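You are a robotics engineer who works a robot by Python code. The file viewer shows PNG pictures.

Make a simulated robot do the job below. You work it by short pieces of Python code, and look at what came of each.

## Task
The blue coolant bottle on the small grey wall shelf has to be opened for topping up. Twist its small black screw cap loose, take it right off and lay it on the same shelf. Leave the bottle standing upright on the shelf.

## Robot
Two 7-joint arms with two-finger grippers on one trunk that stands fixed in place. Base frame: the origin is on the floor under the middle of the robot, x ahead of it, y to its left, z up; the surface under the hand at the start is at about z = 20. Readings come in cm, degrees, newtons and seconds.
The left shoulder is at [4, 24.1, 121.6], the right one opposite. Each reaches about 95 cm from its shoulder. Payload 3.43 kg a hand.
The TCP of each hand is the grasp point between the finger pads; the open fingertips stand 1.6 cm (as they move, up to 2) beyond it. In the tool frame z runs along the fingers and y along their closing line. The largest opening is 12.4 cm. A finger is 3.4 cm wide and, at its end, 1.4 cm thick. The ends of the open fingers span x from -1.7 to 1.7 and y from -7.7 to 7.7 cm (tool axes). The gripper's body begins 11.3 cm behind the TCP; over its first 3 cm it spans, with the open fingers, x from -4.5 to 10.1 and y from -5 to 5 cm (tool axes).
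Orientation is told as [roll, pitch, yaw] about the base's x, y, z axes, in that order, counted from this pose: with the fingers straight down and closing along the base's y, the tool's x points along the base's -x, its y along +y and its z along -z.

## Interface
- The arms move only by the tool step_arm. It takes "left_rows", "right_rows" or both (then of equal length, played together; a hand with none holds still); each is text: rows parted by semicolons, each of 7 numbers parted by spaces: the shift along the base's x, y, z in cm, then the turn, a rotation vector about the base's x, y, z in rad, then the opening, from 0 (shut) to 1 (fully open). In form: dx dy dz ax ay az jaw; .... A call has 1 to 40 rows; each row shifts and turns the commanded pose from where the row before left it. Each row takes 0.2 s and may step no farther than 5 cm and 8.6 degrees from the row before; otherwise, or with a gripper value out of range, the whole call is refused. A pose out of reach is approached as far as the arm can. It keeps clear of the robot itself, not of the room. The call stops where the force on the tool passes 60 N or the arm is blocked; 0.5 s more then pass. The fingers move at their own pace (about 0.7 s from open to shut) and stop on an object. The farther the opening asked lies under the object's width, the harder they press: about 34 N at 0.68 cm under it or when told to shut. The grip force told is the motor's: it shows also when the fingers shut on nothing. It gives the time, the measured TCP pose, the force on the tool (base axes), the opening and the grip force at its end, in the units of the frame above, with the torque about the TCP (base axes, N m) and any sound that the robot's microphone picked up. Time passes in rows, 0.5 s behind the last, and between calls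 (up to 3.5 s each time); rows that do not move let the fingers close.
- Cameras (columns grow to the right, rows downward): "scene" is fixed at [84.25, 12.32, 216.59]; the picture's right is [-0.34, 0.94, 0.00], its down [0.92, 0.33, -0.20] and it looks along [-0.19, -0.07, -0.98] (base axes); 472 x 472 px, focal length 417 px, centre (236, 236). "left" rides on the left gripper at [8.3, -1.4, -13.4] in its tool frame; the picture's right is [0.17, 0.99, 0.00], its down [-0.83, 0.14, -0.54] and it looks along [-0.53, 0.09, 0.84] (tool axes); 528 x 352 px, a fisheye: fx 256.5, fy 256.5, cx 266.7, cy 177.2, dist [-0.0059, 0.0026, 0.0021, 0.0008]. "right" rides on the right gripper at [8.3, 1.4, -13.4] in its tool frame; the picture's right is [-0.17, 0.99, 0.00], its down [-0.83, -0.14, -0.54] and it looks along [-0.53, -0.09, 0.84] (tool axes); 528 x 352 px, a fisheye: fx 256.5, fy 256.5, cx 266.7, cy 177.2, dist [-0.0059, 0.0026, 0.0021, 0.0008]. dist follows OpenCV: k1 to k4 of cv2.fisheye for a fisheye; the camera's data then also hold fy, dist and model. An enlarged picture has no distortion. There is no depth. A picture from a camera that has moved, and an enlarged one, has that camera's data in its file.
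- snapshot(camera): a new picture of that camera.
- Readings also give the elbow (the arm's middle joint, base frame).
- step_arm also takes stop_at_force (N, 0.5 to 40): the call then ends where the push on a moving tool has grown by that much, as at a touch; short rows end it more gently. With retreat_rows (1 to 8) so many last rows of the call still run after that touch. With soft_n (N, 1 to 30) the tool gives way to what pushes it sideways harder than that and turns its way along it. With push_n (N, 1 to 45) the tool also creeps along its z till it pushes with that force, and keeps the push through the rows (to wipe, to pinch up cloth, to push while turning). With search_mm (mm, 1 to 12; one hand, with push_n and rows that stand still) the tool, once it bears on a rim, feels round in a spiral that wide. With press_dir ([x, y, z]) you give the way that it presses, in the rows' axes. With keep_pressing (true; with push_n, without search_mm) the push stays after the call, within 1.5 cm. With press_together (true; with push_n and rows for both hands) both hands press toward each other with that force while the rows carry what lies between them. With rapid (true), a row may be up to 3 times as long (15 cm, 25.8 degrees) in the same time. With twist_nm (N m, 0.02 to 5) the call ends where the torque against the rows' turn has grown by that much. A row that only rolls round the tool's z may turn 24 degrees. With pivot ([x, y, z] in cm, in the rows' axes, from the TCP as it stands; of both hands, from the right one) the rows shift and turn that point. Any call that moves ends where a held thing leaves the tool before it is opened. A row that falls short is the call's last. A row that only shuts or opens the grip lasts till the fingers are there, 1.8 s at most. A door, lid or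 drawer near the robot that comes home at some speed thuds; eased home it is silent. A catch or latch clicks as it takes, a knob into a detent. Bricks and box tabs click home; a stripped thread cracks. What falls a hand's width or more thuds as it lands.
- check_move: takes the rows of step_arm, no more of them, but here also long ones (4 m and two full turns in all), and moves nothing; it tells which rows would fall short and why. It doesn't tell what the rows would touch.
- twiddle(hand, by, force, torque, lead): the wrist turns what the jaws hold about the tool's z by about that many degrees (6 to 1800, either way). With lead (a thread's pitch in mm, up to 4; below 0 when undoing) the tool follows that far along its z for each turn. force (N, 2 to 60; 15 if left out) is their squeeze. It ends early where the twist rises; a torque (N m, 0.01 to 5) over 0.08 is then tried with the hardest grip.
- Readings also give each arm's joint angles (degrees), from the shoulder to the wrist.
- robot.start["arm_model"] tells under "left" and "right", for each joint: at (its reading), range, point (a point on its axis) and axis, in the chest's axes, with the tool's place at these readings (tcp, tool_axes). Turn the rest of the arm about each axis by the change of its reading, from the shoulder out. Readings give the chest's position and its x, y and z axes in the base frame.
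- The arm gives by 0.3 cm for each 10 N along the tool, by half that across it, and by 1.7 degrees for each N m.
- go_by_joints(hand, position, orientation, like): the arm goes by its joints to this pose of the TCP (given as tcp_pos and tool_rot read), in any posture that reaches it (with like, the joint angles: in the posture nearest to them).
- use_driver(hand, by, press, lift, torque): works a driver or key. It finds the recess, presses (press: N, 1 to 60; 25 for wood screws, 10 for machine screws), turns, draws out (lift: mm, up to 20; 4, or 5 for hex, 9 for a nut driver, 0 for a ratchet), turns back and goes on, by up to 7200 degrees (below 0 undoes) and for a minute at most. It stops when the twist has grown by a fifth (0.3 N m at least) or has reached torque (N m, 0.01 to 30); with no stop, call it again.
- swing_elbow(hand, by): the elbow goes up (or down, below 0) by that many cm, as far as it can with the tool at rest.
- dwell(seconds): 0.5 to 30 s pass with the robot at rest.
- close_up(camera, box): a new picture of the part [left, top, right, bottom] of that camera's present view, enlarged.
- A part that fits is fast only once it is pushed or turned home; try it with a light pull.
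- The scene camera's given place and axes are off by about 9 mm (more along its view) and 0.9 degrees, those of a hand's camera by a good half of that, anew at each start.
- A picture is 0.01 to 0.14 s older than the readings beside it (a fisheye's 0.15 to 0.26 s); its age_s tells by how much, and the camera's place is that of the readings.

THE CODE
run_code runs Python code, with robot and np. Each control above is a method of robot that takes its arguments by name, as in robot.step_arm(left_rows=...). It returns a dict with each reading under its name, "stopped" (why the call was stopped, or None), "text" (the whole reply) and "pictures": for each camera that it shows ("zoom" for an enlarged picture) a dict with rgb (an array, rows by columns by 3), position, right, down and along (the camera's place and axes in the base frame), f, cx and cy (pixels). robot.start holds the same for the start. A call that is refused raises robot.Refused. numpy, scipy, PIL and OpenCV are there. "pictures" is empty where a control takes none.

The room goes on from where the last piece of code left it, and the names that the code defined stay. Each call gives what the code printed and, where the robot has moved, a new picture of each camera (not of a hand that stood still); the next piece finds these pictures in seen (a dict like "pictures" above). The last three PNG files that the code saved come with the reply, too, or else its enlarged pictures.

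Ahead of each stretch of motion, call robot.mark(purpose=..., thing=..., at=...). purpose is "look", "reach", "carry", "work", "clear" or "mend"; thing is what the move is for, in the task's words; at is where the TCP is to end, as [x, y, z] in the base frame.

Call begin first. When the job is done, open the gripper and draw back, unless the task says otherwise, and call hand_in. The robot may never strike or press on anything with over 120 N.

Request:
begin()

```text
The code runs in /workdir/runs/start0.
time: 0.0
left_tcp_pos: [31.15, 13.89, 133.99]
left_tool_rot: [-0.1, 0.1, 0.1]
left_contact_force: [-0.7, -0.4, -0.2]
left_torque: [0.0, 0.01, 0.0]
left_opening: 12.4
left_grasp_force: 0.1
left_joint angles: [138.0, 37.2, -82.7, 106.6, -95.2, 141.4, -153.6]
left_elbow: [24.71, 44.08, 144.83]
right_tcp_pos: [32.18, -10.71, 139.05]
right_tool_rot: [0.0, -0.1, 0.0]
right_contact_force: [0.3, -0.1, 0.3]
right_torque: [0.03, -0.03, 0.02]
right_opening: 12.39
right_grasp_force: 0.1
right_joint angles: [143.2, 29.4, -86.2, 94.0, -97.8, 147.3, -162.3]
right_elbow: [23.88, -39.54, 148.3]
chest position: [0.0, -0.04, 121.59]
chest axes: [[1.0, 0.0, 0.0], [0.0, 1.0, 0.0], [0.0, 0.0, 1.0]]
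at 0 s; pictures: scene, right, left
```

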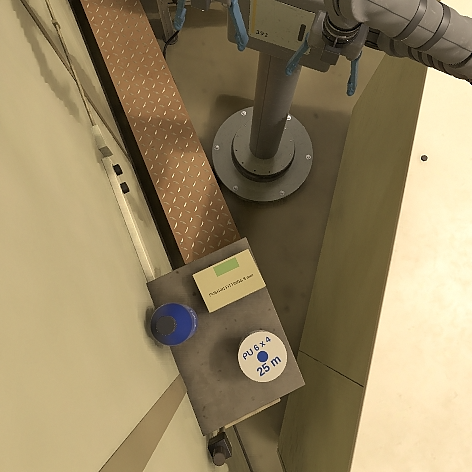

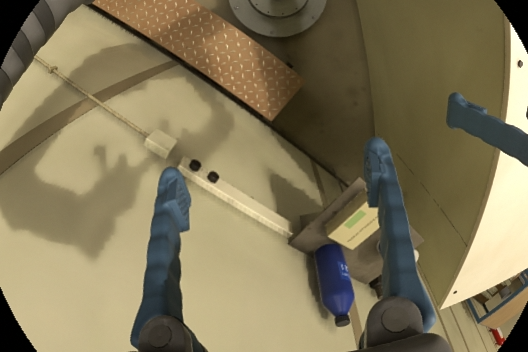

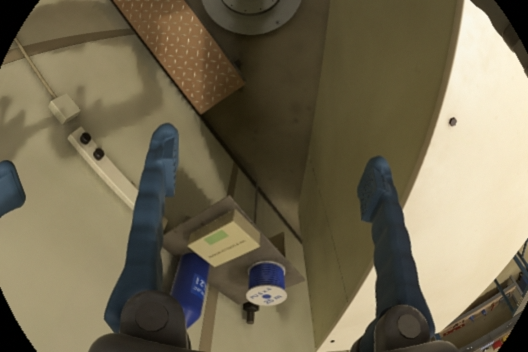

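```python
import json
from PIL import Image
print(robot.start.keys())
print(json.dumps(robot.start["arm_model"],default=str))
for k,p in robot.start["pictures"].items():
    print(k,{a:b for a,b in p.items() if a!='rgb'})
z1=robot.close_up(camera="scene",box=[120,220,330,430])
z2=robot.close_up(camera="right",box=[280,170,440,330])
z3=robot.close_up(camera="left",box=[150,180,320,350])
for z in (z1,z2,z3):
    print(z['text'],{a:b for a,b in z['pictures']['zoom'].items() if a!='rgb'}, z['pictures']['zoom']['rgb'].shape)
```

```text
dict_keys(['stopped', 'text', 'time', 'left_tcp_pos', 'left_tool_rot', 'left_contact_force', 'left_torque', 'left_opening', 'left_grasp_force', 'left_joint angles', 'left_elbow', 'right_tcp_pos', 'right_tool_rot', 'right_contact_force', 'right_torque', 'right_opening', 'right_grasp_force', 'right_joint angles', 'right_elbow', 'chest position', 'chest axes', 'pictures', 'arm_model'])
{"left": {"at": [137.96, 37.15, -82.7, 106.62, -95.18, 141.44, -153.55], "range": [[-66.0, 170.0], [-23.0, 147.0], [-147.0, 147.0], [2.0, 144.0], [-164.0, 164.0], [-164.0, 164.0], [-172.0, 172.0]], "point": [[4.0, 16.83, 0.0], [4.0, 24.12, 0.0], [9.87, 30.76, 6.5], [24.51, 43.78, 23.34], [27.89, 34.97, 29.18], [31.09, 13.93, 36.84], [31.08, 13.91, 31.34]], "axis": [[0.0, -1.0, 0.0], [-0.7426, 0.0, 0.6697], [-0.5338, -0.6039, -0.5919], [0.788, -0.1012, -0.6073], [-0.1414, 0.9303, -0.3386], [0.3845, 0.7773, 0.4979], [0.0005, 0.0026, 1.0]], "slides": [false, false, false, false, false, false, false], "tcp": [31.07, 13.86, 12.34], "tool_axes": [[-1.0, -0.0019, 0.0005], [-0.0019, 1.0, -0.0026], [-0.0005, -0.0026, -1.0]]}, "right": {"at": [143.21, 29.37, -86.22, 93.98, -97.78, 147.3, -162.27], "range": [[-66.0, 170.0], [-23.0, 147.0], [-147.0, 147.0], [2.0, 144.0], [-164.0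, 164.0], [-164.0, 164.0], [-172.0, 172.0]], "point": [[4.0, -16.84, 0.0], [4.0, -24.13, 0.0], [9.73, -29.51, 7.67], [23.87, -39.37, 26.91], [27.71, -31.11, 33.25], [32.32, -10.72, 41.89], [32.31, -10.71, 36.39]], "axis": [[0.0, -1.0, 0.0], [0.8009, 0.0, -0.5988], [0.5219, -0.4904, 0.6979], [-0.8185, -0.0574, 0.5717], [0.2035, 0.9015, 0.3819], [-0.2632, 0.8257, -0.499], [-0.0003, 0.0013, -1.0]], "slides": [false, false, false, false, false, false, false], "tcp": [32.31, -10.68, 17.39], "tool_axes": [[-1.0, 0.0008, 0.0003], [0.0008, 1.0, 0.0013], [-0.0003, 0.0013, -1.0]]}}
scene {'position': array([ 84.25,  12.32, 216.59]), 'right': array([-0.3364,  0.9417,  0.    ]), 'down': array([ 0.923 ,  0.3297, -0.1984]), 'along': array([-0.1869, -0.0667, -0.9801]), 'f': 417.1, 'cx': 236.0, 'cy': 236.0, 'age_s': 0.031}
right {'position': array([ 24.01,  -9.33, 152.38]), 'right': array([0.1655, 0.9862, 0.0025]), 'down': array([ 0.8307, -0.1407,  0.5387]), 'along': array([ 0.5317, -0.0871, -0.8424]), 'f': 256.5, 'cx': 266.7, 'cy': 177.2, 'fy': 256.5, 'dist': array([-0.0059,  0.0026,  0.0021,  0.0008]), 'model': 'fisheye', 'age_s': 0.166}
left {'position': array([ 22.84,  12.58, 147.39]), 'right': array([-0.1668,  0.986 , -0.0012]), 'down': array([0.8305, 0.1411, 0.5387]), 'along': array([ 0.5313,  0.0889, -0.8425]), 'f': 256.5, 'cx': 266.7, 'cy': 177.2, 'fy': 256.5, 'dist': array([-0.0059,  0.0026,  0.0021,  0.0008]), 'model': 'fisheye', 'age_s': 0.174}
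2.25 times; it has an f, cx and cy of its own {'position': array([ 84.25,  12.32, 216.59]), 'right': array([-0.3364,  0.9417,  0.    ]), 'down': array([ 0.923 ,  0.3297, -0.1984]), 'along': array([-0.1869, -0.0667, -0.9801]), 'f': 937.4, 'cx': 260.7, 'cy': 36.0, 'age_s': 0.031} (472, 472, 3)
2.29 times; it has an f, cx and cy of its own {'position': array([ 24.01,  -9.33, 152.38]), 'right': array([0.1655, 0.9862, 0.0025]), 'down': array([ 0.8307, -0.1407,  0.5387]), 'along': array([ 0.5317, -0.0871, -0.8424]), 'f': 588.5, 'cx': -30.8, 'cy': 27.3, 'age_s': 0.166} (528, 528, 3)
2.37 times; it has an f, cx and cy of its own {'position': array([ 22.84,  12.58, 147.39]), 'right': array([-0.1668,  0.986 , -0.0012]), 'down': array([0.8305, 0.1411, 0.5387]), 'along': array([ 0.5313,  0.0889, -0.8425]), 'f': 608.7, 'cx': 367.9, 'cy': -7.0, 'age_s': 0.174} (528, 528, 3)
at 0 s; pictures: 002_zoom.png, 003_zoom.png, 004_zoom.png
```

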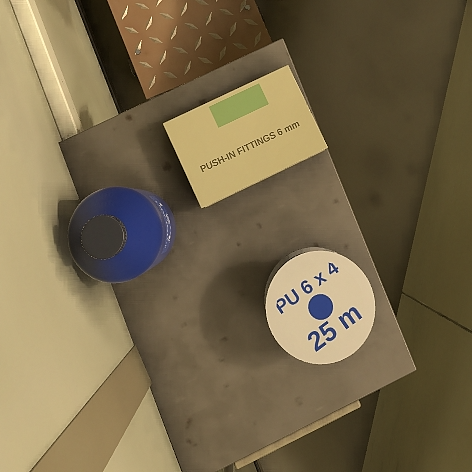

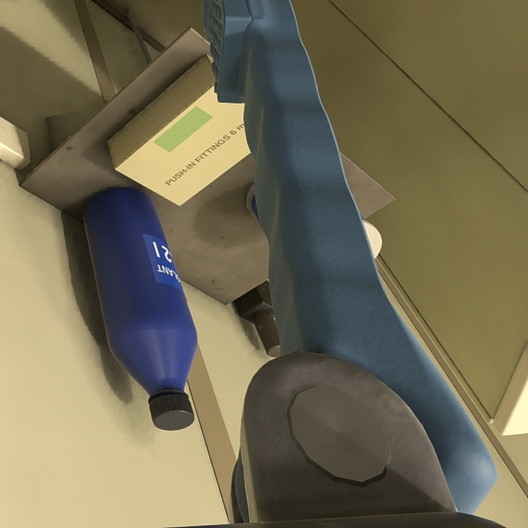

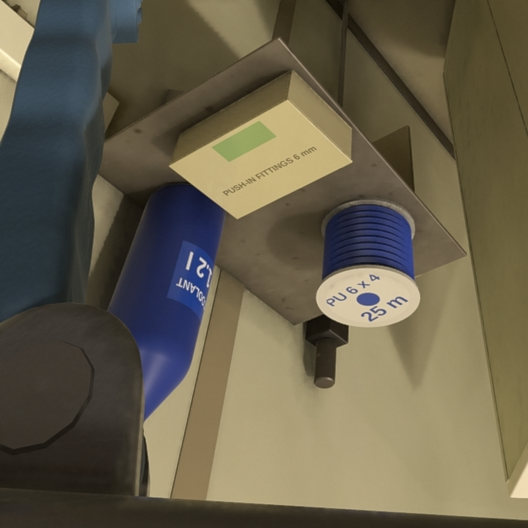

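```python
import cv2
from scipy.spatial.transform import Rotation as Rot
np.set_printoptions(precision=2,suppress=True)
def ray(p,u,v):
    if p.get('model')=='fisheye':
        K=np.array([[p['f'],0,p['cx']],[0,p['fy'],p['cy']],[0,0,1]])
        x,y=cv2.fisheye.undistortPoints(np.array([[[u,v]]],float),K,np.array(p['dist']))[0,0]
    else:
        x=(u-p['cx'])/p['f'];y=(v-p['cy'])/p['f']
    d=p['along']+x*p['right']+y*p['down']
    return np.array(p['position']),d/np.linalg.norm(d)
def proj(p,X):
    X=np.atleast_2d(X)-p['position']
    c=np.stack([X@p['right'],X@p['down'],X@p['along']],1)
    if p.get('model')=='fisheye':
        r=np.hypot(c[:,0],c[:,1]);th=np.arctan2(r,c[:,2]);k=p['dist']
        td=th*(1+k[0]*th**2+k[1]*th**4+k[2]*th**6+k[3]*th**8)
        return np.stack([p['cx']+p['f']*td*c[:,0]/r,p['cy']+p['fy']*td*c[:,1]/r],1)
    return np.stack([p['cx']+p['f']*c[:,0]/c[:,2],p['cy']+p['f']*c[:,1]/c[:,2]],1)
def tri(*obs):
    A=np.zeros((3,3));b=np.zeros(3);R=[]
    for p,u,v in obs:
        o,d=ray(p,u,v);M=np.eye(3)-np.outer(d,d);A+=M;b+=M@o;R.append((o,M))
    X=np.linalg.solve(A,b)
    return X,[round(float(np.linalg.norm(M@(X-o))),2) for o,M in R]
def onz(p,u,v,z):
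    o,d=ray(p,u,v);return o+d*(z-o[2])/d[2]
S,Rr,L=[z['pictures']['zoom'] for z in (z1,z2,z3)]
print('cap',tri((S,102,237),(Rr,175,420)))
print('shelf c1',tri((S,282,39),(Rr,192,28),(L,278,39)))
print('shelf c2',tri((S,415,369),(Rr,396,198),(L,466,254)))
print('shelf c0',tri((S,60,142),(Rr,20,185)))
print('shelf c3',tri((L,296,324),(Rr,226,305)))
print('spool',tri((S,320.5,306),(L,369,298)))
print('box a',tri((S,163,124),(Rr,115,169),(L,169,165)))
print('box b',tri((S,201,208),(Rr,180,206),(L,237,218)))
print('box c',tri((S,327,148),(L,352,161)))
print('box d',tri((S,289,65),(L,290,99)))
for k in ('scene','right','left'):
    im=Image.fromarray(robot.start['pictures'][k]['rgb']);im.resize((im.width*2,im.height*2),Image.LANCZOS).save(k+'2.png')
```

```text
cap (array([ 90.16,  -0.75, 124.73]), [0.9, 0.9])
shelf c1 (array([61.2 ,  8.51, 98.81]), [1.5, 0.66, 1.43])
shelf c2 (array([93.67, 36.68, 97.99]), [1.18, 0.79, 1.32])
shelf c0 (array([ 82.85, -13.49,  99.38]), [1.18, 1.18])
shelf c3 (array([120.46,  17.46,  94.7 ]), [0.72, 0.72])
spool (array([ 90.2 ,  22.86, 106.66]), [1.18, 1.18])
box a (array([ 76.9 ,  -1.27, 102.86]), [1.64, 0.73, 1.39])
box b (array([ 84.64,   6.45, 102.83]), [1.53, 0.73, 1.36])
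box c (array([ 72.69,  18.01, 102.21]), [1.22, 1.22])
box d (array([ 64.74,  10.44, 102.46]), [1.37, 1.37])
at 0 s; pictures: scene2.png, right2.png, left2.png
```

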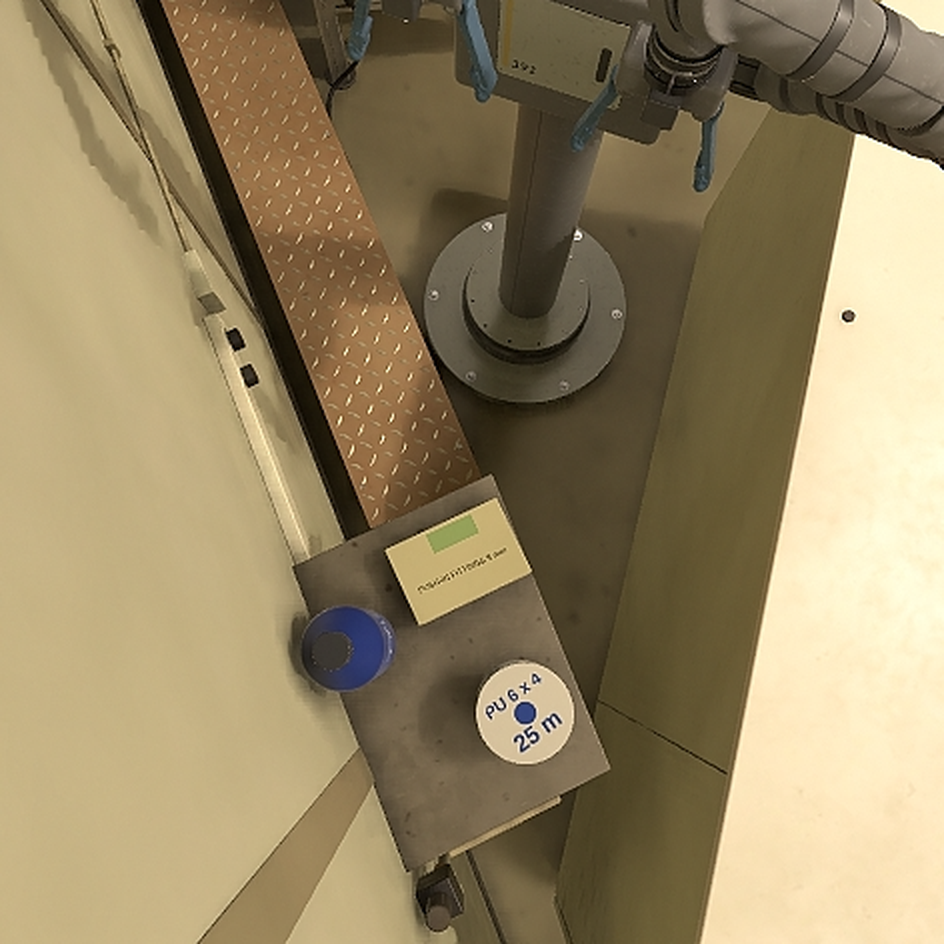

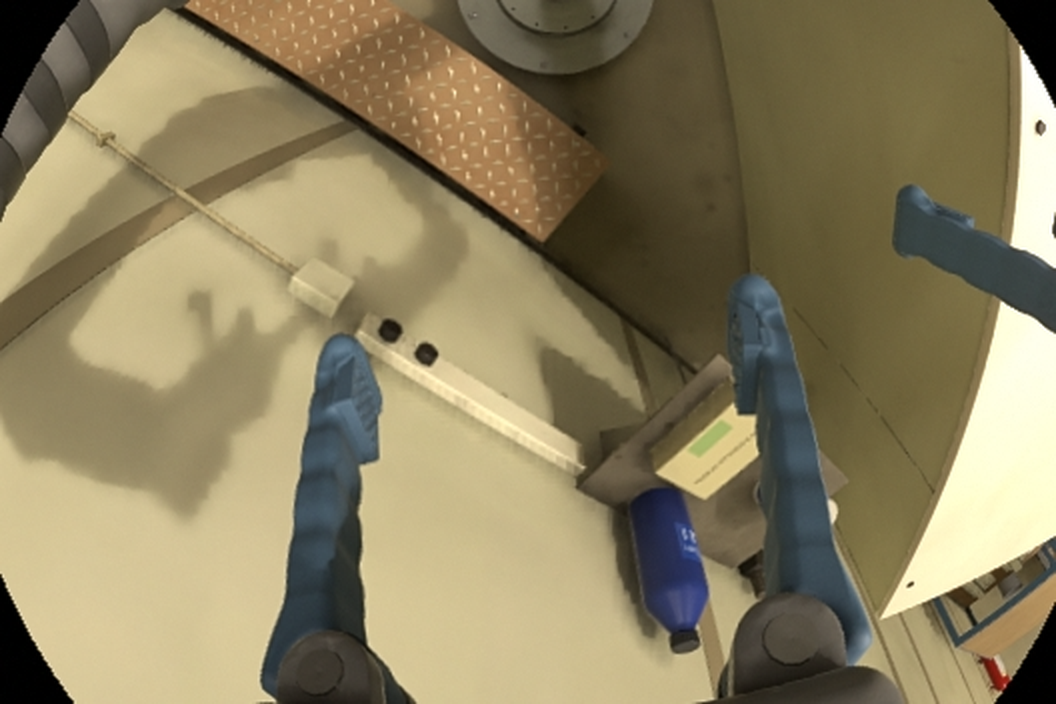

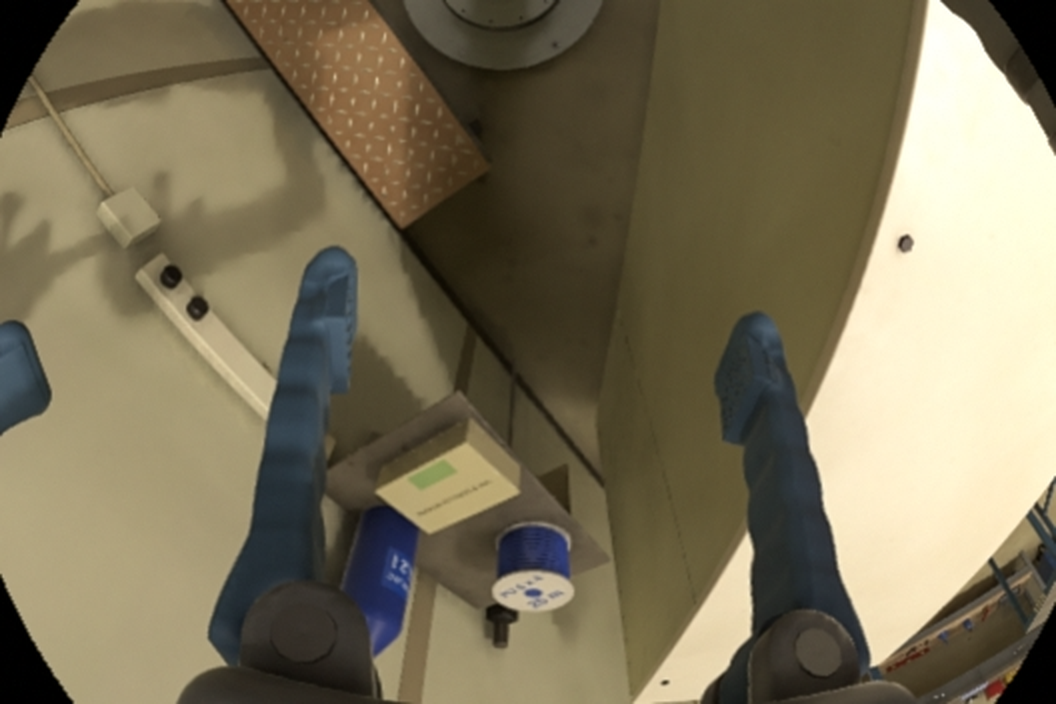

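```python
z4=robot.close_up(camera="scene",box=[135,275,225,365])
z5=robot.close_up(camera="right",box=[280,225,385,330])
z6=robot.close_up(camera="left",box=[140,220,250,330])
S2,R2,L2=[z['pictures']['zoom'] for z in (z4,z5,z6)]
```

```text
at 0 s; pictures: 005_zoom.png, 006_zoom.png, 007_zoom.png
```

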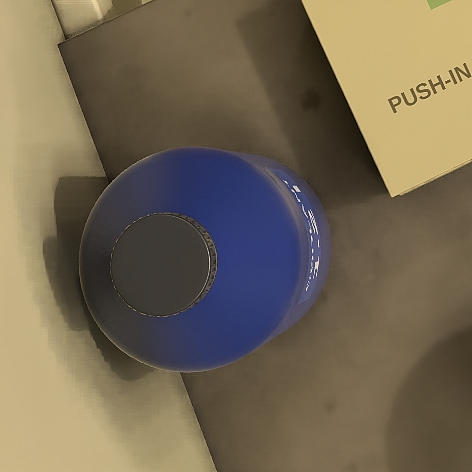

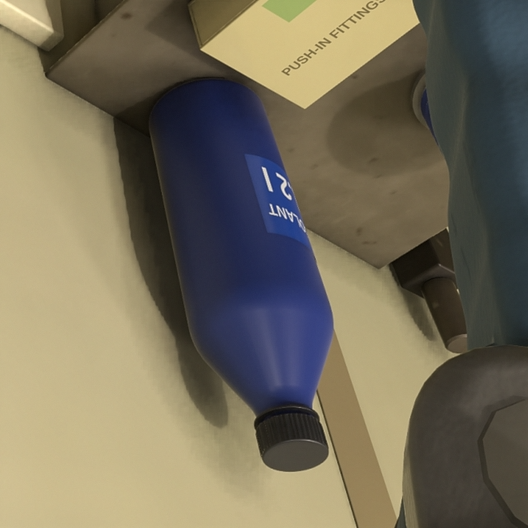

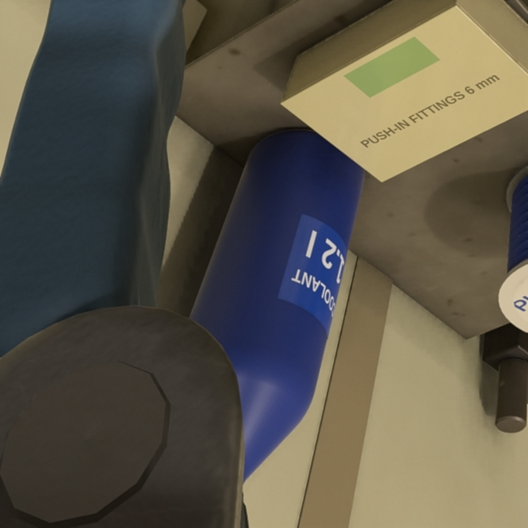

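```python
z7=robot.close_up(camera="scene",box=[160,0,380,220])
z8=robot.close_up(camera="right",box=[170,0,350,180])
z9=robot.close_up(camera="left",box=[60,0,310,170])
S3,R3,L3=[z['pictures']['zoom'] for z in (z7,z8,z9)]
```

```text
at 0 s; pictures: 008_zoom.png, 009_zoom.png, 010_zoom.png
```

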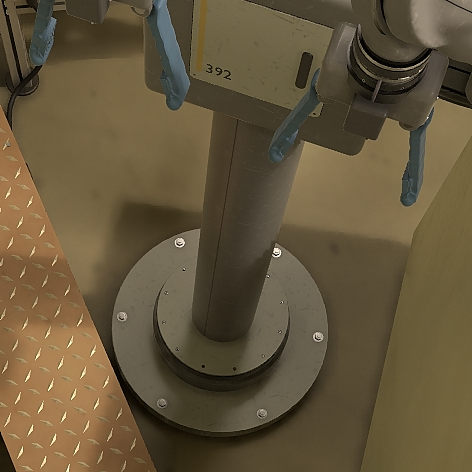

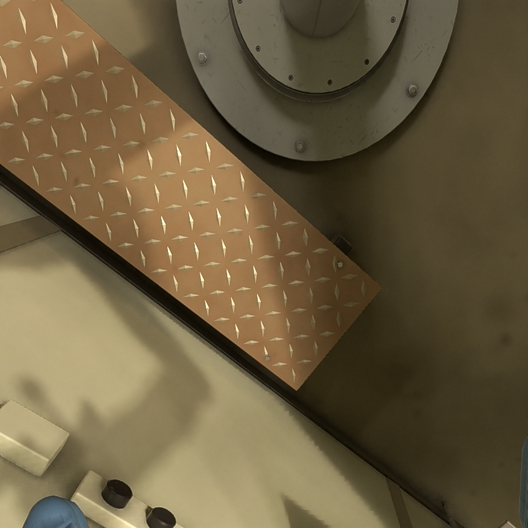

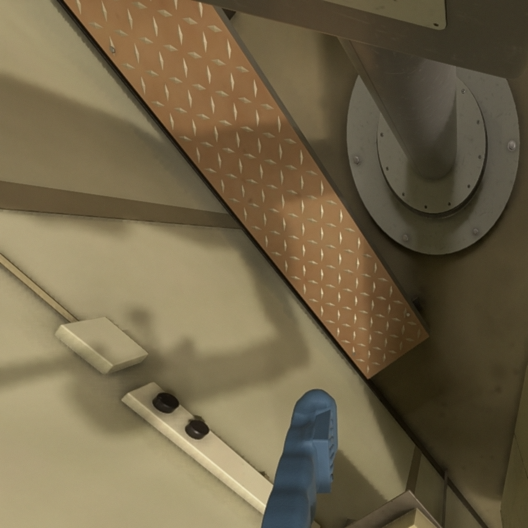

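```python
from scipy.optimize import least_squares
S0,R0,L0=[robot.start['pictures'][k] for k in ('scene','right','left')]
for p in (S,S2,S3,S0): p['cam']='scene'
for p in (Rr,R2,R3,R0): p['cam']='right'
for p in (L,L2,L3,L0): p['cam']='left'
for u,v in [(162,403),(262,413),(318,336),(276,252),(179,243),(122,316)]: print(onz(S3,u,v,2.5))
for u,v in [(202,57),(300,146),(413,90)]: print('r',onz(R3,u,v,2.5))
for u,v in [(357,160),(406,237),(477,231),(512,145)]: print('l',onz(L3,u,v,2.5))
OBS={
'cap':[(S2,160,266),(R2,296,455)],
'c0':[(S2,58.5,44),(R2,46,76)],
'c1':[(S,282,39),(Rr,192,28),(L,278,39)],
'c2':[(S,415,369),(Rr,396,198),(L,466,254)],
'c3':[(S0,204,436),(R2,380,268),(L2,467,338)],
'spool':[(S,320.5,306),(L,369,298)],
'ba':[(S,163,124),(R2,200,49),(L2,281,103)],
'bb':[(S2,392,196),(R2,305,108),(L2,381,181)],
'bc':[(S,327,148),(L,352,161)],
'bd':[(S,289,65),(L,290,99)],
'b1':[(S3,122,316),(R3,202,57),(L3,357,160)],
'b2':[(S3,162,403),(R3,300,146),(L3,406,237)],
'b3':[(S3,262,413),(R3,413,90),(L3,477,231)],
'b4':[(S3,318,336),(L3,512,145)],
'p1':[(R3,381,287),(L3,429,336)],
'p2':[(R3,297,390),(L3,367,379)],
'k1':[(S0,117,169),(R3,117,495),(L3,165,403)],
'k2':[(S0,124.5,187.5),(R3,161,521),(L3,196,429)],
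'peg':[(S0,218.7,459),(R2,459,344),(L2,510,425)],
}
def adj(p,P):
    q=dict(p);d=P[p['cam']]
    M=np.stack([p['right'],p['down'],p['along']],1)
    M2=M@Rot.from_rotvec(np.radians(d[3:])).as_matrix()
    q['position']=p['position']+M@d[:3];q['right'],q['down'],q['along']=M2.T
    return q
KNOWN=[(S3,275,156,[31.15,13.89-6.9,132.6]),(S3,408,201,[31.15,13.89+6.9,132.6]),(S3,174,105,[32.18,-10.71+6.9,137.7]),(S3,37,60,[32.18,-10.71-6.9,137.7])]
def bundle():
    names=list(OBS)
    x0=np.concatenate([np.zeros(18)]+[tri(*OBS[n])[0] for n in names])
    def unpack(x): return dict(scene=x[:6],right=x[6:12],left=x[12:18]),{n:x[18+3*i:21+3*i] for i,n in enumerate(names)}
    def res(x):
        P,X=unpack(x);r=[]
        r+=list(P['scene']/np.array([.6,.6,1,.55,.55,.55]))
        r+=list(P['right']/np.array([.3,.3,.5,.3,.3,.3]))+list(P['left']/np.array([.3,.3,.5,.3,.3,.3]))
        for n in names:
            for p,u,v in OBS[n]: r+=list((proj(adj(p,P),X[n])[0]-[u,v])/1.0)
        for p,u,v,W in KNOWN: r+=list((proj(adj(p,P),np.array(W))[0]-[u,v])/3)
        for g in (['c0','c1','c2','c3'],['ba','bb','bc','bd'],['b1','b2','b3','b4'],['p1','p2']):
            zz=np.array([X[n][2] for n in g]);r+=list((zz-zz.mean())/0.1)
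        return np.array(r)
    s=least_squares(res,x0,loss='soft_l1')
    P,X=unpack(s.x)
    print(P,s.cost)
    for n in names: print(n,X[n],[np.round(proj(adj(p,P),X[n])[0]-[u,v],1) for p,u,v in OBS[n]])
    for p,u,v,W in KNOWN: print(proj(adj(p,P),np.array(W))[0]-[u,v])
    return P,X
P,X=bundle()
```

```text
[ 18.71 -11.37   2.5 ]
[12.77 12.99  2.5 ]
[-11.35  19.95   2.5 ]
[-29.7    2.68   2.5 ]
[-23.63 -21.82   2.5 ]
[  0.31 -28.78   2.5 ]
r [  6.82 -23.08   2.5 ]
r [24.97 -5.99  2.5 ]
r [19.21 18.42  2.5 ]
l [  4.5  -23.88   2.5 ]
l [22.45 -6.57  2.5 ]
l [16.52 17.95  2.5 ]
l [-7.3  24.49  2.5 ]
{'scene': array([ 0.24, -0.46,  0.86, -1.2 ,  0.76,  0.01]), 'right': array([-0.27, -0.27, -0.89,  0.34, -0.1 , -0.12]), 'left': array([-0.23,  0.22, -0.2 , -0.24, -0.14,  0.03])} 14.56619855351095
cap [ 91.11   0.17 123.88] [array([0.2, 0. ]), array([-0.3,  0.1])]
c0 [ 84.2  -12.77  97.03] [array([0., 0.]), array([-0.1,  0. ])]
c1 [62.31  9.35 97.07] [array([0. , 0.3]), array([-0.5,  0.2]), array([ 0.4, -0.4])]
c2 [95.17 37.98 97.01] [array([ 0.3, -0.3]), array([-0.8, -0. ]), array([0.4, 1.2])]
c3 [116.56  16.57  97.02] [array([-0.1, -0.6]), array([-0.4, -0.1]), array([0.5, 0.5])]
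spool [ 91.35  23.77 106.74] [array([0.3, 0.1]), array([-0.4, -0. ])]
ba [ 77.91  -0.71 101.93] [array([-0.3,  0.2]), array([ 0.7, -0. ]), array([-0.5, -0.2])]
bb [ 85.69   7.14 101.97] [array([-0.6, -0. ]), array([ 0.2, -0.3]), array([ 0.8, -0. ])]
bc [ 73.93  19.   101.91] [array([ 0. , -0.3]), array([0. , 0.4])]
bd [ 65.93  11.41 101.94] [array([0.5, 0.2]), array([-0.4, -0.1])]
b1 [  5.7  -23.07   7.45] [array([ 0.1, -0. ]), array([0. , 0.2]), array([-0.1, -0.2])]
b2 [23.28 -6.42  7.45] [array([ 0.1, -0.2]), array([ 0.1, -0.1]), array([-0.3,  0.4])]
b3 [17.6  17.23  7.45] [array([0.2, 0.3]), array([-0. , -0.4]), array([-0.6,  0.4])]
b4 [-5.62 23.89  7.45] [array([-0.4,  0.2]), array([ 0.4, -0.2])]
p1 [50.3   6.   24.47] [array([0.3, 0.1]), array([-0.5, -0.3])]
p2 [ 69.22 -14.6   24.47] [array([-0.2,  0.3]), array([ 0.6, -0.3])]
k1 [ 54.46 -35.17  91.66] [array([0.9, 0.6]), array([-0.3, -0.3]), array([-0.2,  0.4])]
k2 [ 59.   -31.06  91.51] [array([ 0.2, -0.2]), array([-0.3, -0. ]), array([0.3, 0.3])]
peg [118.7   21.62 103.86] [array([-0.5,  0.4]), array([1.2, 0.2]), array([-0.9, -0.7])]
[-0.17  1.34]
[-3.8  -1.07]
[-1.3  -3.01]
[ 2.07 -1.83]
at 0 s; pictures: none, as the robot has not moved
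```

```python
def bundle(verbose=True):
    names=list(OBS)
    x0=np.concatenate([np.zeros(18)]+[tri(*OBS[n])[0] for n in names])
    def unpack(x): return dict(scene=x[:6],right=x[6:12],left=x[12:18]),{n:x[18+3*i:21+3*i] for i,n in enumerate(names)}
    def res(x):
        P,X=unpack(x);r=[]
        r+=list(P['scene']/np.array([.6,.6,1,.55,.55,.55]))
        r+=list(P['right']/np.array([.3,.3,.5,.3,.3,.3]))+list(P['left']/np.array([.3,.3,.5,.3,.3,.3]))
        for n in names:
            for p,u,v in OBS[n]: r+=list((proj(adj(p,P),X[n])[0]-[u,v])/1.0)
        for p,u,v,W in KNOWN: r+=list((proj(adj(p,P),np.array(W))[0]-[u,v])/3)
        for g in (['c0','c1','c2','c3'],['ba','bb','bc','bd'],['b1','b2','b3','b4'],['p1','p2']):
            zz=np.array([X[n][2] for n in g]);r+=list((zz-zz.mean())/0.1)
        r+=[(X['p1'][2]-20)/0.7]+list((X['b1']+X['b4'])[:2]/2/0.2)
        return np.array(r)
    s=least_squares(res,x0,loss='soft_l1',f_scale=2)
    P,X=unpack(s.x)
    print(P,s.cost)
    if verbose:
        for n in names: print(n,X[n],[np.round(proj(adj(p,P),X[n])[0]-[u,v],1).tolist() for p,u,v in OBS[n]])
        for p,u,v,W in KNOWN: print(proj(adj(p,P),np.array(W))[0]-[u,v])
    return P,X
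P,X=bundle()
from PIL import ImageDraw
def circ(c,r,z,n=60):
    a=np.linspace(0,2*np.pi,n);return np.stack([c[0]+r*np.cos(a),c[1]+r*np.sin(a),np.full(n,z)],1)
def overlay(p,curves,name,scale=2,adjust=True):
    im=Image.fromarray(p['rgb']);im=im.resize((im.width*scale,im.height*scale),Image.LANCZOS);d=ImageDraw.Draw(im)
    for c in curves:
        uv=(proj(adj(p,P) if adjust else p,c)+0.0)*scale
        d.line([tuple(x) for x in uv],fill=(255,0,0),width=1)
    im.save(name)
c=X['cap'];zs=X['c0'][2]
cur=[circ(c,2.1,c[2]),circ(c,2.1,c[2]-2.2),circ(c,5,zs),circ(c,5,zs+19)]
overlay(S2,cur,'a.png');overlay(R2,cur,'b.png');overlay(L2,cur,'c.png')
w=(X['c3']-X['c0'])[:2];w/=np.linalg.norm(w);nrm=np.array([-w[1],w[0]])
print(w,nrm,np.degrees(np.arctan2(w[1],w[0])))
for n in X: print(n,(X[n][:2]-X['c0'][:2])@w,(X[n][:2]-X['c0'][:2])@nrm)
```

```text
{'scene': array([ 0.4 , -0.45,  0.53, -1.28,  0.61,  0.01]), 'right': array([-0.29, -0.32, -0.91,  0.25, -0.21, -0.21]), 'left': array([-0.28,  0.17, -0.15, -0.26, -0.16, -0.02])} 18.53891215034205
cap [ 91.37   0.13 123.79] [[0.3, 0.0], [-0.4, 0.2]]
c0 [ 84.51 -12.95  96.8 ] [[0.0, 0.1], [-0.1, -0.2]]
c1 [62.49  9.28 96.81] [[0.0, 0.3], [-0.4, 0.3], [0.4, -0.5]]
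c2 [95.48 38.05 96.73] [[0.3, -0.5], [-0.5, 0.1], [0.4, 1.0]]
c3 [117.02  16.57  96.76] [[-0.2, -0.5], [-0.3, -0.1], [0.4, 0.5]]
spool [ 91.64  23.79 106.54] [[0.3, 0.1], [-0.3, -0.0]]
ba [ 78.17  -0.81 101.71] [[-0.3, 0.2], [0.7, -0.1], [-0.5, -0.2]]
bb [ 85.98   7.08 101.75] [[-0.6, -0.1], [0.2, -0.3], [0.8, -0.0]]
bc [ 74.15  18.98 101.69] [[-0.0, -0.3], [0.1, 0.4]]
bd [ 66.12  11.35 101.72] [[0.5, 0.2], [-0.4, -0.1]]
b1 [  5.67 -23.6    6.21] [[0.1, -0.0], [0.1, 0.2], [-0.3, -0.2]]
b2 [23.37 -6.79  6.21] [[0.1, -0.1], [0.2, -0.2], [-0.5, 0.4]]
b3 [17.65 17.04  6.21] [[0.3, 0.4], [0.0, -0.5], [-0.9, 0.4]]
b4 [-5.74 23.72  6.21] [[-0.3, 0.2], [0.0, -0.1]]
p1 [51.24  6.01 20.37] [[-0.2, 0.2], [0.5, -0.2]]
p2 [ 70.79 -15.24  20.38] [[-0.7, 0.3], [1.5, -0.3]]
k1 [ 54.68 -35.51  91.34] [[0.8, 0.7], [-0.2, -0.3], [-0.3, 0.4]]
k2 [ 59.23 -31.35  91.22] [[0.2, -0.1], [-0.2, -0.1], [0.2, 0.3]]
peg [119.18  21.64 103.62] [[-0.6, 0.4], [1.1, 0.2], [-0.9, -0.8]]
[0.25 0.81]
[-3.68 -1.78]
[-0.69 -3.26]
[ 3.15 -1.84]
[0.74 0.67] [-0.67  0.74] 42.227613163589304
cap 13.869891986780496 5.068672558709847
c0 0.0 0.0
c1 -1.3651940440482246 31.251483753358272
c2 42.3961845888108 30.385944008733638
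c3 43.910184507698666 2.950926409086417e-16
spool 29.972718474469964 22.405468256242898
ba 3.4609069510358497 13.24501580495291
bb 14.544047583654228 13.840747169635542
bc 13.78601066620844 30.602091889103555
bd 2.714866772661877 30.349170467913304
b1 -65.53942770829191 45.10144761608664
b2 -41.13495292496595 45.645543483875954
b3 -29.35541728531152 67.13612261888744
b4 -42.18887364249559 87.80475676440763
p1 -11.899030582875683 36.39629220588008
p2 -11.701280029042147 7.525492280418148
k1 -37.248905508377405 3.3390305908522446
k2 -31.087507663524928 3.356783059579117
peg 48.916314389352934 2.3092890466499343
at 0 s; pictures: a.png, b.png, c.png
```

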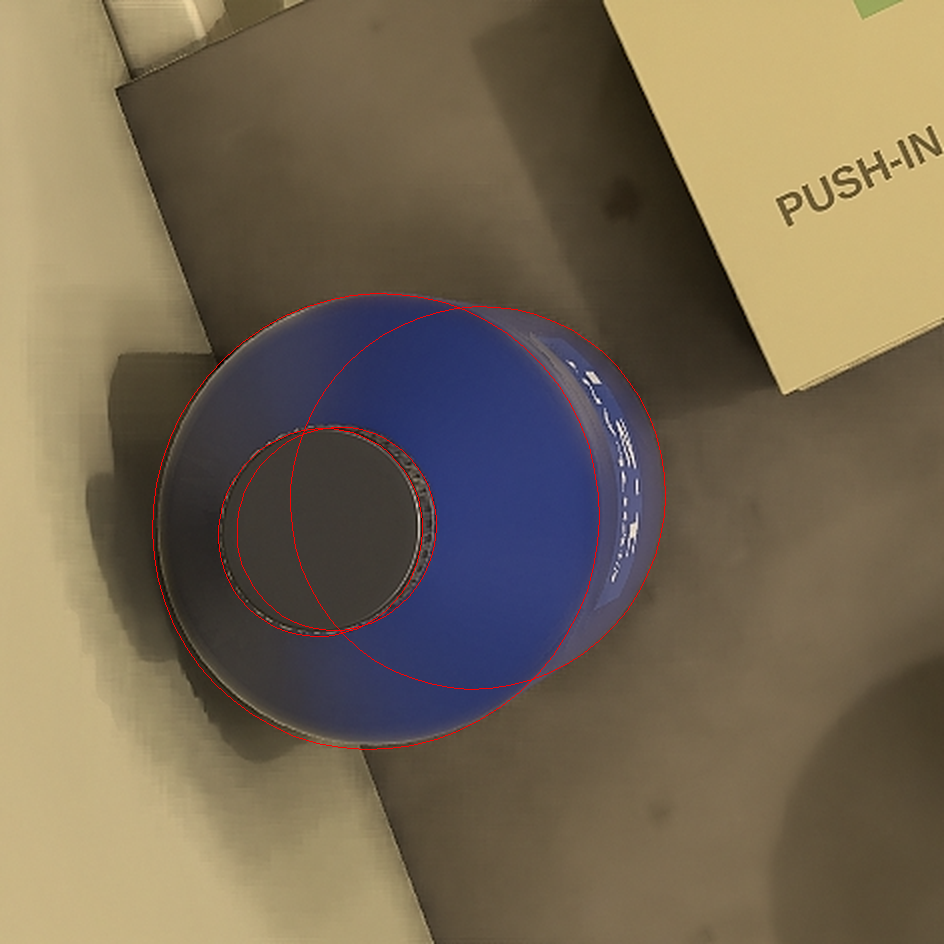

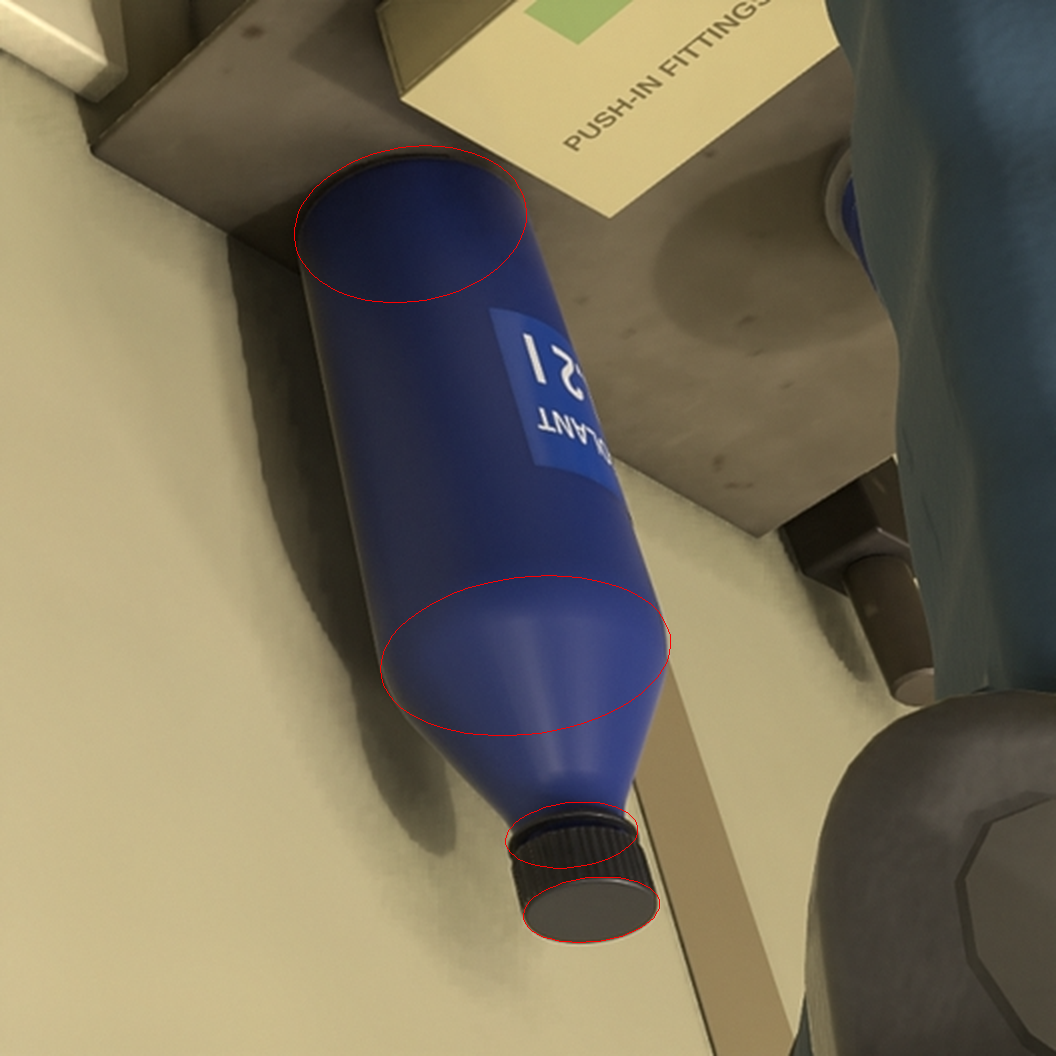

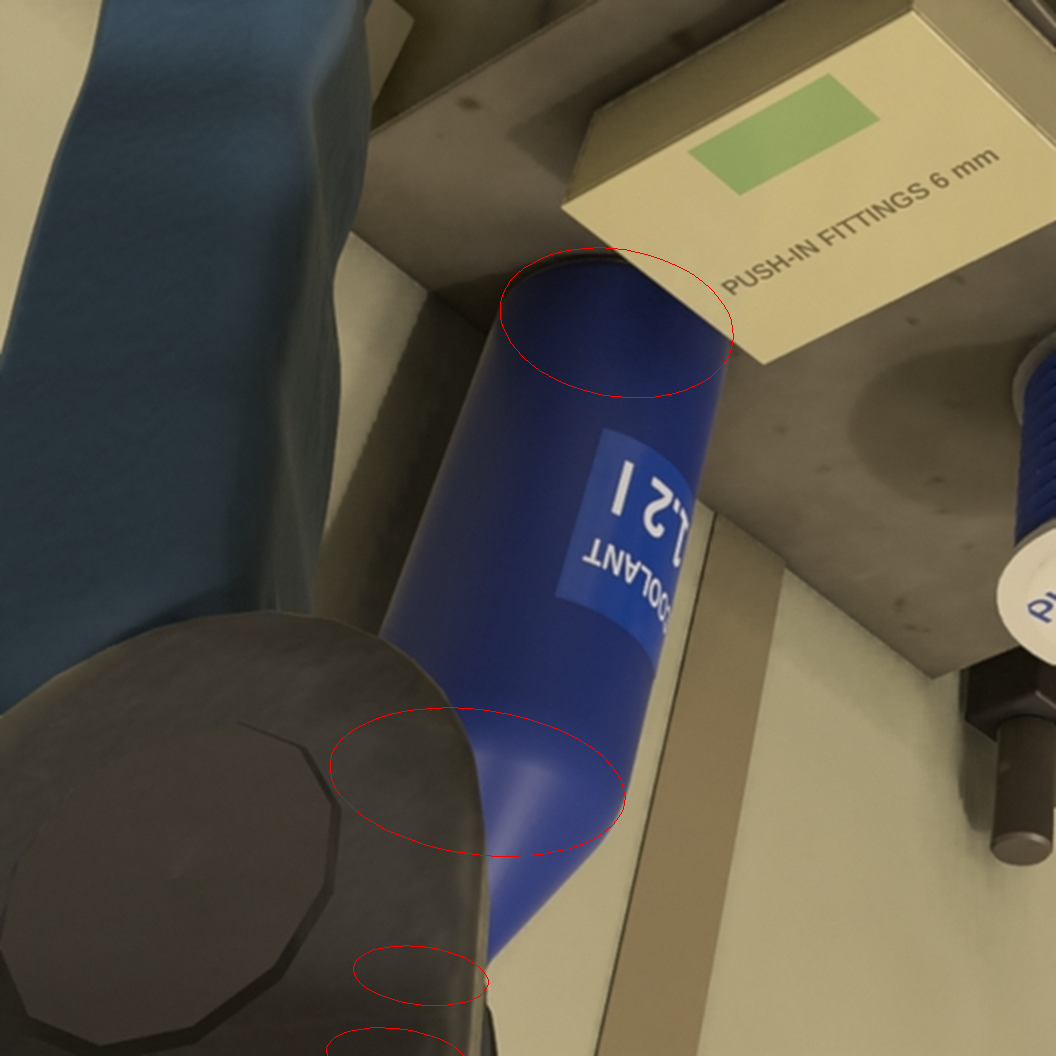

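```python
A=lambda p:adj(p,P)
bolt,e=tri((A(S0),424,158),(A(L0),452.5,121.5),(A(R0),520,64));print(bolt,e)
for uv in [(427,70),(400,208),(364,386),(348,470)]: print(onz(A(S0),*uv,bolt[2]))
for uv in [(353,108),(300,350),(277,450),(388,55)]: print(onz(A(S0),*uv,0))
RB=np.array([[-1,0,0],[0,1,0],[0,0,-1.]])
def Rtool(rpy): return Rot.from_euler('xyz',rpy,degrees=True).as_matrix()@RB
def rpy_of(M): return Rot.from_matrix(M@RB.T).as_euler('xyz',degrees=True)
def side(az,down,camup=True):
    a,d=np.radians([az,down]);z=np.array([np.cos(a)*np.cos(d),np.sin(a)*np.cos(d),-np.sin(d)])
    y=np.array([-np.sin(a),np.cos(a),0])*(-1 if camup else 1)
    return np.stack([np.cross(y,z),y,z],1)
AM=robot.start['arm_model'];CH=np.array(robot.start['chest position'])
def fk(h,q):
    m=AM[h];Rm=np.eye(3);t=np.zeros(3);pts=[]
    for i in range(7):
        p=np.array(m['point'][i]);a=np.array(m['axis'][i]);a=a/np.linalg.norm(a)
        pts.append(Rm@p+t+CH)
        Ri=Rot.from_rotvec(a*np.radians(q[i]-m['at'][i])).as_matrix()
        t=t+Rm@(p-Ri@p);Rm=Rm@Ri
    return Rm@np.array(m['tcp'])+t+CH,Rm@np.array(m['tool_axes']).T,np.array(pts)
for e in (2,10,20,30,40):
    q=list(AM['left']['at']);q[3]=e;pp=fk('left',q)[2];print(e,np.linalg.norm(pp[5]-pp[1]))
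st=robot.start
def row(dp,rv,j): return ' '.join('%.4f'%v for v in list(dp)+list(rv)+[j])
def longrows(p0,M0,wps,j=1):
    out=[]
    for p,M in wps:
        out.append(row(np.array(p)-p0,Rot.from_matrix(M@M0.T).as_rotvec(),j));p0=np.array(p);M0=M
    return '; '.join(out)
pL=np.array(st['left_tcp_pos']);ML=Rtool(st['left_tool_rot'])
B=np.array([91.3,0.1])
for az,dn,cu in [(-35,0,True),(-35,15,False),(-45,0,True)]:
    M=side(az,dn,cu);g=np.array([*B,110.5]);pre=g-M[:,2]*12
    r=robot.check_move(left_rows=longrows(pL,ML,[(pre,M),(g,M)]))
    print(az,dn,cu,np.degrees(Rot.from_matrix(M@ML.T).as_rotvec()),r['text'])
```

```text
[ 28.87  47.24 111.03] [0.14, 0.1, 0.08]
[  3.6   41.49 111.03]
[ 44.13  44.98 111.03]
[ 89.74  48.64 111.03]
[108.95  50.41 111.03]
[-44.18  38.99   0.  ]
[90.37 51.47  0.  ]
[138.55  55.42   0.  ]
[-82.36  48.53   0.  ]
2 70.00333256895254
10 70.18358027100955
20 69.92920946227815
30 69.14387043703668
40 67.83358289518067
-35 0 True [-107.11   33.77  107.24] every row is in reach
-35 15 False [-22.75 -72.66 -29.8 ] every row is in reach
-45 0 True [-100.68   41.7   100.78] left hand would fall short: row 2 (row 2: the arm is stretched; short by 1.1 cm and 0.0 degrees; no clear posture reaches the last pose from here)
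at 0 s; pictures: scene
```

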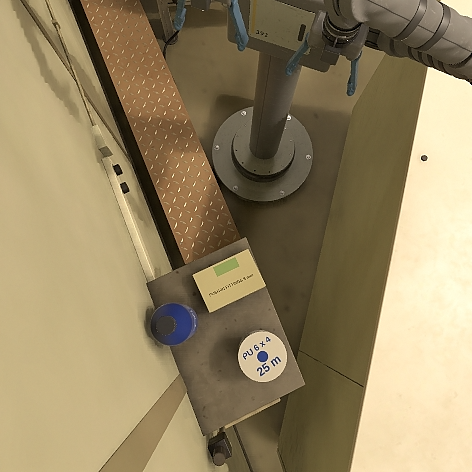

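```python
print(r.keys())
def ik(h,p,M,q0,elbow_z=None,wq=0.003):
    lo,hi=np.array(AM[h]['range']).T
    def f(q):
        t,Rm,pts=fk(h,q)
        r=list(t-p)+list(Rot.from_matrix(Rm@M.T).as_rotvec()*30)+list((q-q0)*wq)
        if elbow_z is not None: r.append((pts[3][2]-elbow_z)*0.05)
        return r
    s=least_squares(f,np.clip(q0,lo+.01,hi-.01),bounds=(lo,hi))
    return s.x,np.linalg.norm(s.fun[:6])
def follow(h,q0,wps,n=15):
    q=np.array(q0,float);p0,M0,_=fk(h,q)
    for p,M in wps:
        rv=Rot.from_matrix(M@M0.T).as_rotvec();em=0
        for s in np.linspace(0,1,n+1)[1:]:
            q,e=ik(h,p0+(p-p0)*s,Rot.from_rotvec(rv*s).as_matrix()@M0,q);em=max(em,e)
        pts=fk(h,q)[2]
        print('  ',p,'q',np.round(q),'err %.2f'%em,'elbow',np.round(pts[3]),'wrist',np.round(pts[5]))
        p0,M0=np.array(p),M
    return q
for az,dn,cu in [(-33,0,True),(-33,10,True),(-33,15,False)]:
    M=side(az,dn,cu);g=np.array([*B,110.5]);pre=g-M[:,2]*12
    print(az,dn,cu)
    follow('left',st['left_joint angles'],[(pre,M),(g,M),(g+[-3,2,8],M),(np.array([57,-4,118.]),M)])
for cz in (124,128,132):
  for xy in [(54,-4),(58,-4),(62,-6)]:
    follow('right',st['right_joint angles'],[(np.array([*xy,cz]),Rtool([0,0,0]))],6)
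```

```text
dict_keys(['stopped', 'text', 'left hand would fall short', 'pictures'])
-33 0 True
   [ 81.24   6.64 110.5 ] q [  50.   21.  -38.   79. -139.   24.   -9.] err 0.00 elbow [ 32.  35. 101.] wrist [ 61.  20. 111.]
   [ 91.3   0.1 110.5] q [ 67.   1. -37.  35. -83.  17. -70.] err 0.00 elbow [ 39.  23. 110.] wrist [ 71.  13. 110.]
   [ 88.3   2.1 118.5] q [  68.   12.  -45.   57. -126.   21.  -15.] err 0.00 elbow [ 39.  29. 110.] wrist [ 68.  15. 119.]
   [ 57.  -4. 118.] q [  20.   -4.  -15.  124. -164.   62.  -34.] err 6.10 elbow [20. 21. 88.] wrist [ 40.  14. 114.]
-33 10 True
   [ 81.39   6.54 112.58] q [  61.   26.  -49.   80. -143.   36.    2.] err 0.00 elbow [ 35.  38. 107.] wrist [ 61.  20. 117.]
   [ 91.3   0.1 110.5] q [  73.    4.  -50.   37. -108.   22.  -34.] err 0.00 elbow [ 40.  25. 113.] wrist [ 71.  13. 115.]
   [ 88.3   2.1 118.5] q [  75.   14.  -53.   56. -129.   32.   -9.] err 0.00 elbow [ 39.  30. 114.] wrist [ 68.  15. 123.]
   [ 57.  -4. 118.] q [  91.   38.  -82.  125. -164.   62.   52.] err 5.09 elbow [ 35.  44. 123.] wrist [ 40.  12. 127.]
-33 15 False
   [ 81.58   6.41 113.61] q [  81.   32.  -78.   79. -137.   28. -155.] err 0.00 elbow [ 36.  41. 117.] wrist [ 62.  19. 120.]
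   [ 91.3   0.1 110.5] q [  91.   10. -105.   43.  -90.    6. -172.] err 1.29 elbow [ 41.  27. 121.] wrist [ 70.  12. 117.]
   [ 88.3   2.1 118.5] q [  99.   17. -105.   54.  -91.   12. -171.] err 1.16 elbow [ 40.  32. 127.] wrist [ 68.  15. 125.]
   [ 57.  -4. 118.] q [ 107.   35.  -97.  125. -164.   62. -114.] err 3.07 elbow [ 35.  43. 130.] wrist [ 39.  10. 128.]
   [ 54  -4 124] q [ 121.   14.  -95.   72. -107.  128. -166.] err 0.00 elbow [ 35. -30. 140.] wrist [ 54.  -4. 148.]
   [ 58  -4 124] q [ 127.    8. -112.   61.  -91.  118. -172.] err 0.22 elbow [ 34. -27. 143.] wrist [ 58.  -4. 148.]
   [ 62  -6 124] q [ 126.    9. -114.   59.  -90.  114. -172.] err 2.34 elbow [ 34. -27. 142.] wrist [ 60.  -6. 148.]
   [ 54  -4 128] q [ 127.   12. -100.   66. -102.  129. -172.] err 0.00 elbow [ 33. -29. 143.] wrist [ 54.  -4. 152.]
   [ 58  -4 128] q [ 131.    8. -112.   60.  -90.  120. -172.] err 1.74 elbow [ 33. -27. 145.] wrist [ 56.  -4. 152.]
   [ 62  -6 128] q [ 129.    9. -113.   58.  -90.  116. -172.] err 3.79 elbow [ 33. -27. 144.] wrist [ 58.  -6. 151.]
   [ 54  -4 132] q [ 135.   10. -110.   64.  -90.  124. -172.] err 1.51 elbow [ 30. -28. 147.] wrist [ 53.  -4. 156.]
   [ 58  -4 132] q [ 134.    9. -111.   59.  -90.  121. -172.] err 3.37 elbow [ 31. -27. 146.] wrist [ 55.  -5. 155.]
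   [ 62  -6 132] q [ 132.    9. -113.   57.  -90.  117. -172.] err 5.36 elbow [ 32. -27. 145.] wrist [ 57.  -7. 154.]
at 0 s; pictures: none, as the robot has not moved
```

```python
za=robot.close_up(camera="scene",box=[270,0,380,110])
zb=robot.close_up(camera="left",box=[100,110,230,240])
zc=robot.close_up(camera="left",box=[320,140,450,270])
```

```text
at 0 s; pictures: 015_zoom.png, 016_zoom.png, 017_zoom.png
```

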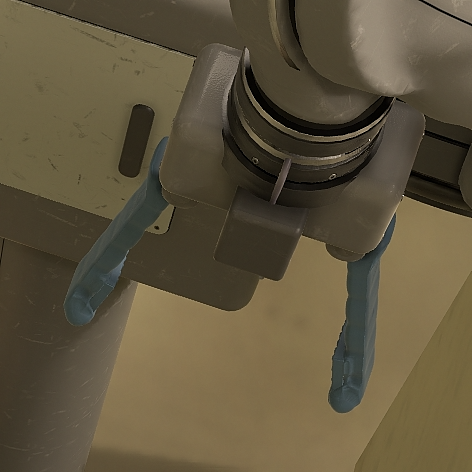

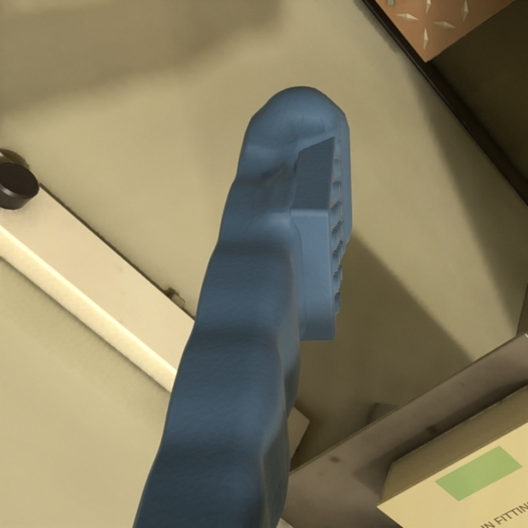

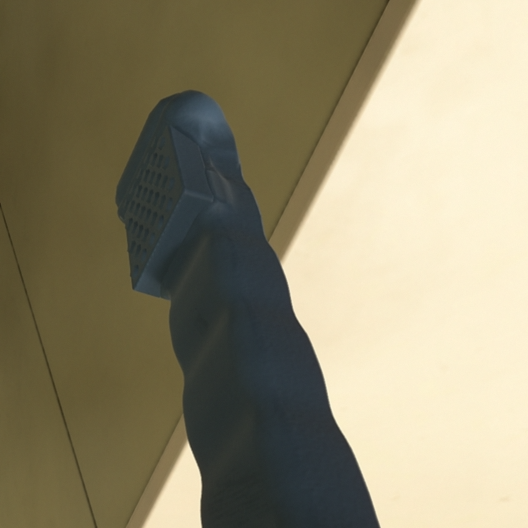

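```python
Zb,Zc=zb['pictures']['zoom'],zc['pictures']['zoom'];Zb['cam']=Zc['cam']='left'
def toolray(p,u,v,pt,M):
    o,d=ray(p,u,v);return M.T@(o-pt),M.T@d
def sym(pa,a,pb,b,pt,M):
    o1,d1=toolray(pa,*a,pt,M);o2,d2=toolray(pb,*b,pt,M);m=np.array([1,-1,1]);o2=o2*m;d2=d2*m
    t=np.linalg.lstsq(np.stack([d1,-d2],1),o2-o1,rcond=None)[0]
    return o1+t[0]*d1,o2+t[1]*d2
for a,b in [((333,137),(171,127)),((330,210),(184,192)),((333,338),(135,290)),((300,88),(192,91))]:
    print(sym(Zb,a,Zc,b,pL,ML),sym(A(Zb),a,A(Zc),b,pL,ML))
for p,uv,x in [(Zb,(333,137),1.6),(Zb,(330,210),1.6),(Zb,(333,338),-1.6),(Zc,(171,127),1.6),(Zc,(184,192),1.6),(Zc,(135,290),-1.6),(L0,(151,316),2.5),(L0,(410,326),2.5)]:
    o,d=toolray(A(p),*uv,pL,ML);print(o+d*(x-o[0])/d[0])
```

```text
(array([ 3.54, -4.54, -3.66]), array([ 3.53, -4.54, -3.67])) (array([ 2.27, -5.58, -1.68]), array([ 2.26, -5.58, -1.69]))
(array([ 3.55, -4.01, -5.47]), array([ 3.52, -4.01, -5.48])) (array([ 2.32, -4.91, -3.92]), array([ 2.28, -4.91, -3.95]))
(array([ 1.75, -4.06, -5.43]), array([ 1.74, -4.06, -5.44])) (array([ 0.09, -4.97, -3.88]), array([ 0.09, -4.97, -3.88]))
(array([ 3.58, -5.39, -2.39]), array([ 3.61, -5.39, -2.37])) (array([ 2.3 , -6.64, -0.08]), array([ 2.33, -6.64, -0.07]))
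[ 1.6  -6.03 -0.33]
[ 1.6  -5.31 -2.75]
[-1.6  -5.68 -1.85]
[ 1.6   6.37 -0.38]
[ 1.6   5.65 -2.84]
[-1.6   6.33 -1.87]
[  2.5   -3.35 -11.24]
[  2.5    3.4  -11.23]
at 0 s; pictures: none, as the robot has not moved
```

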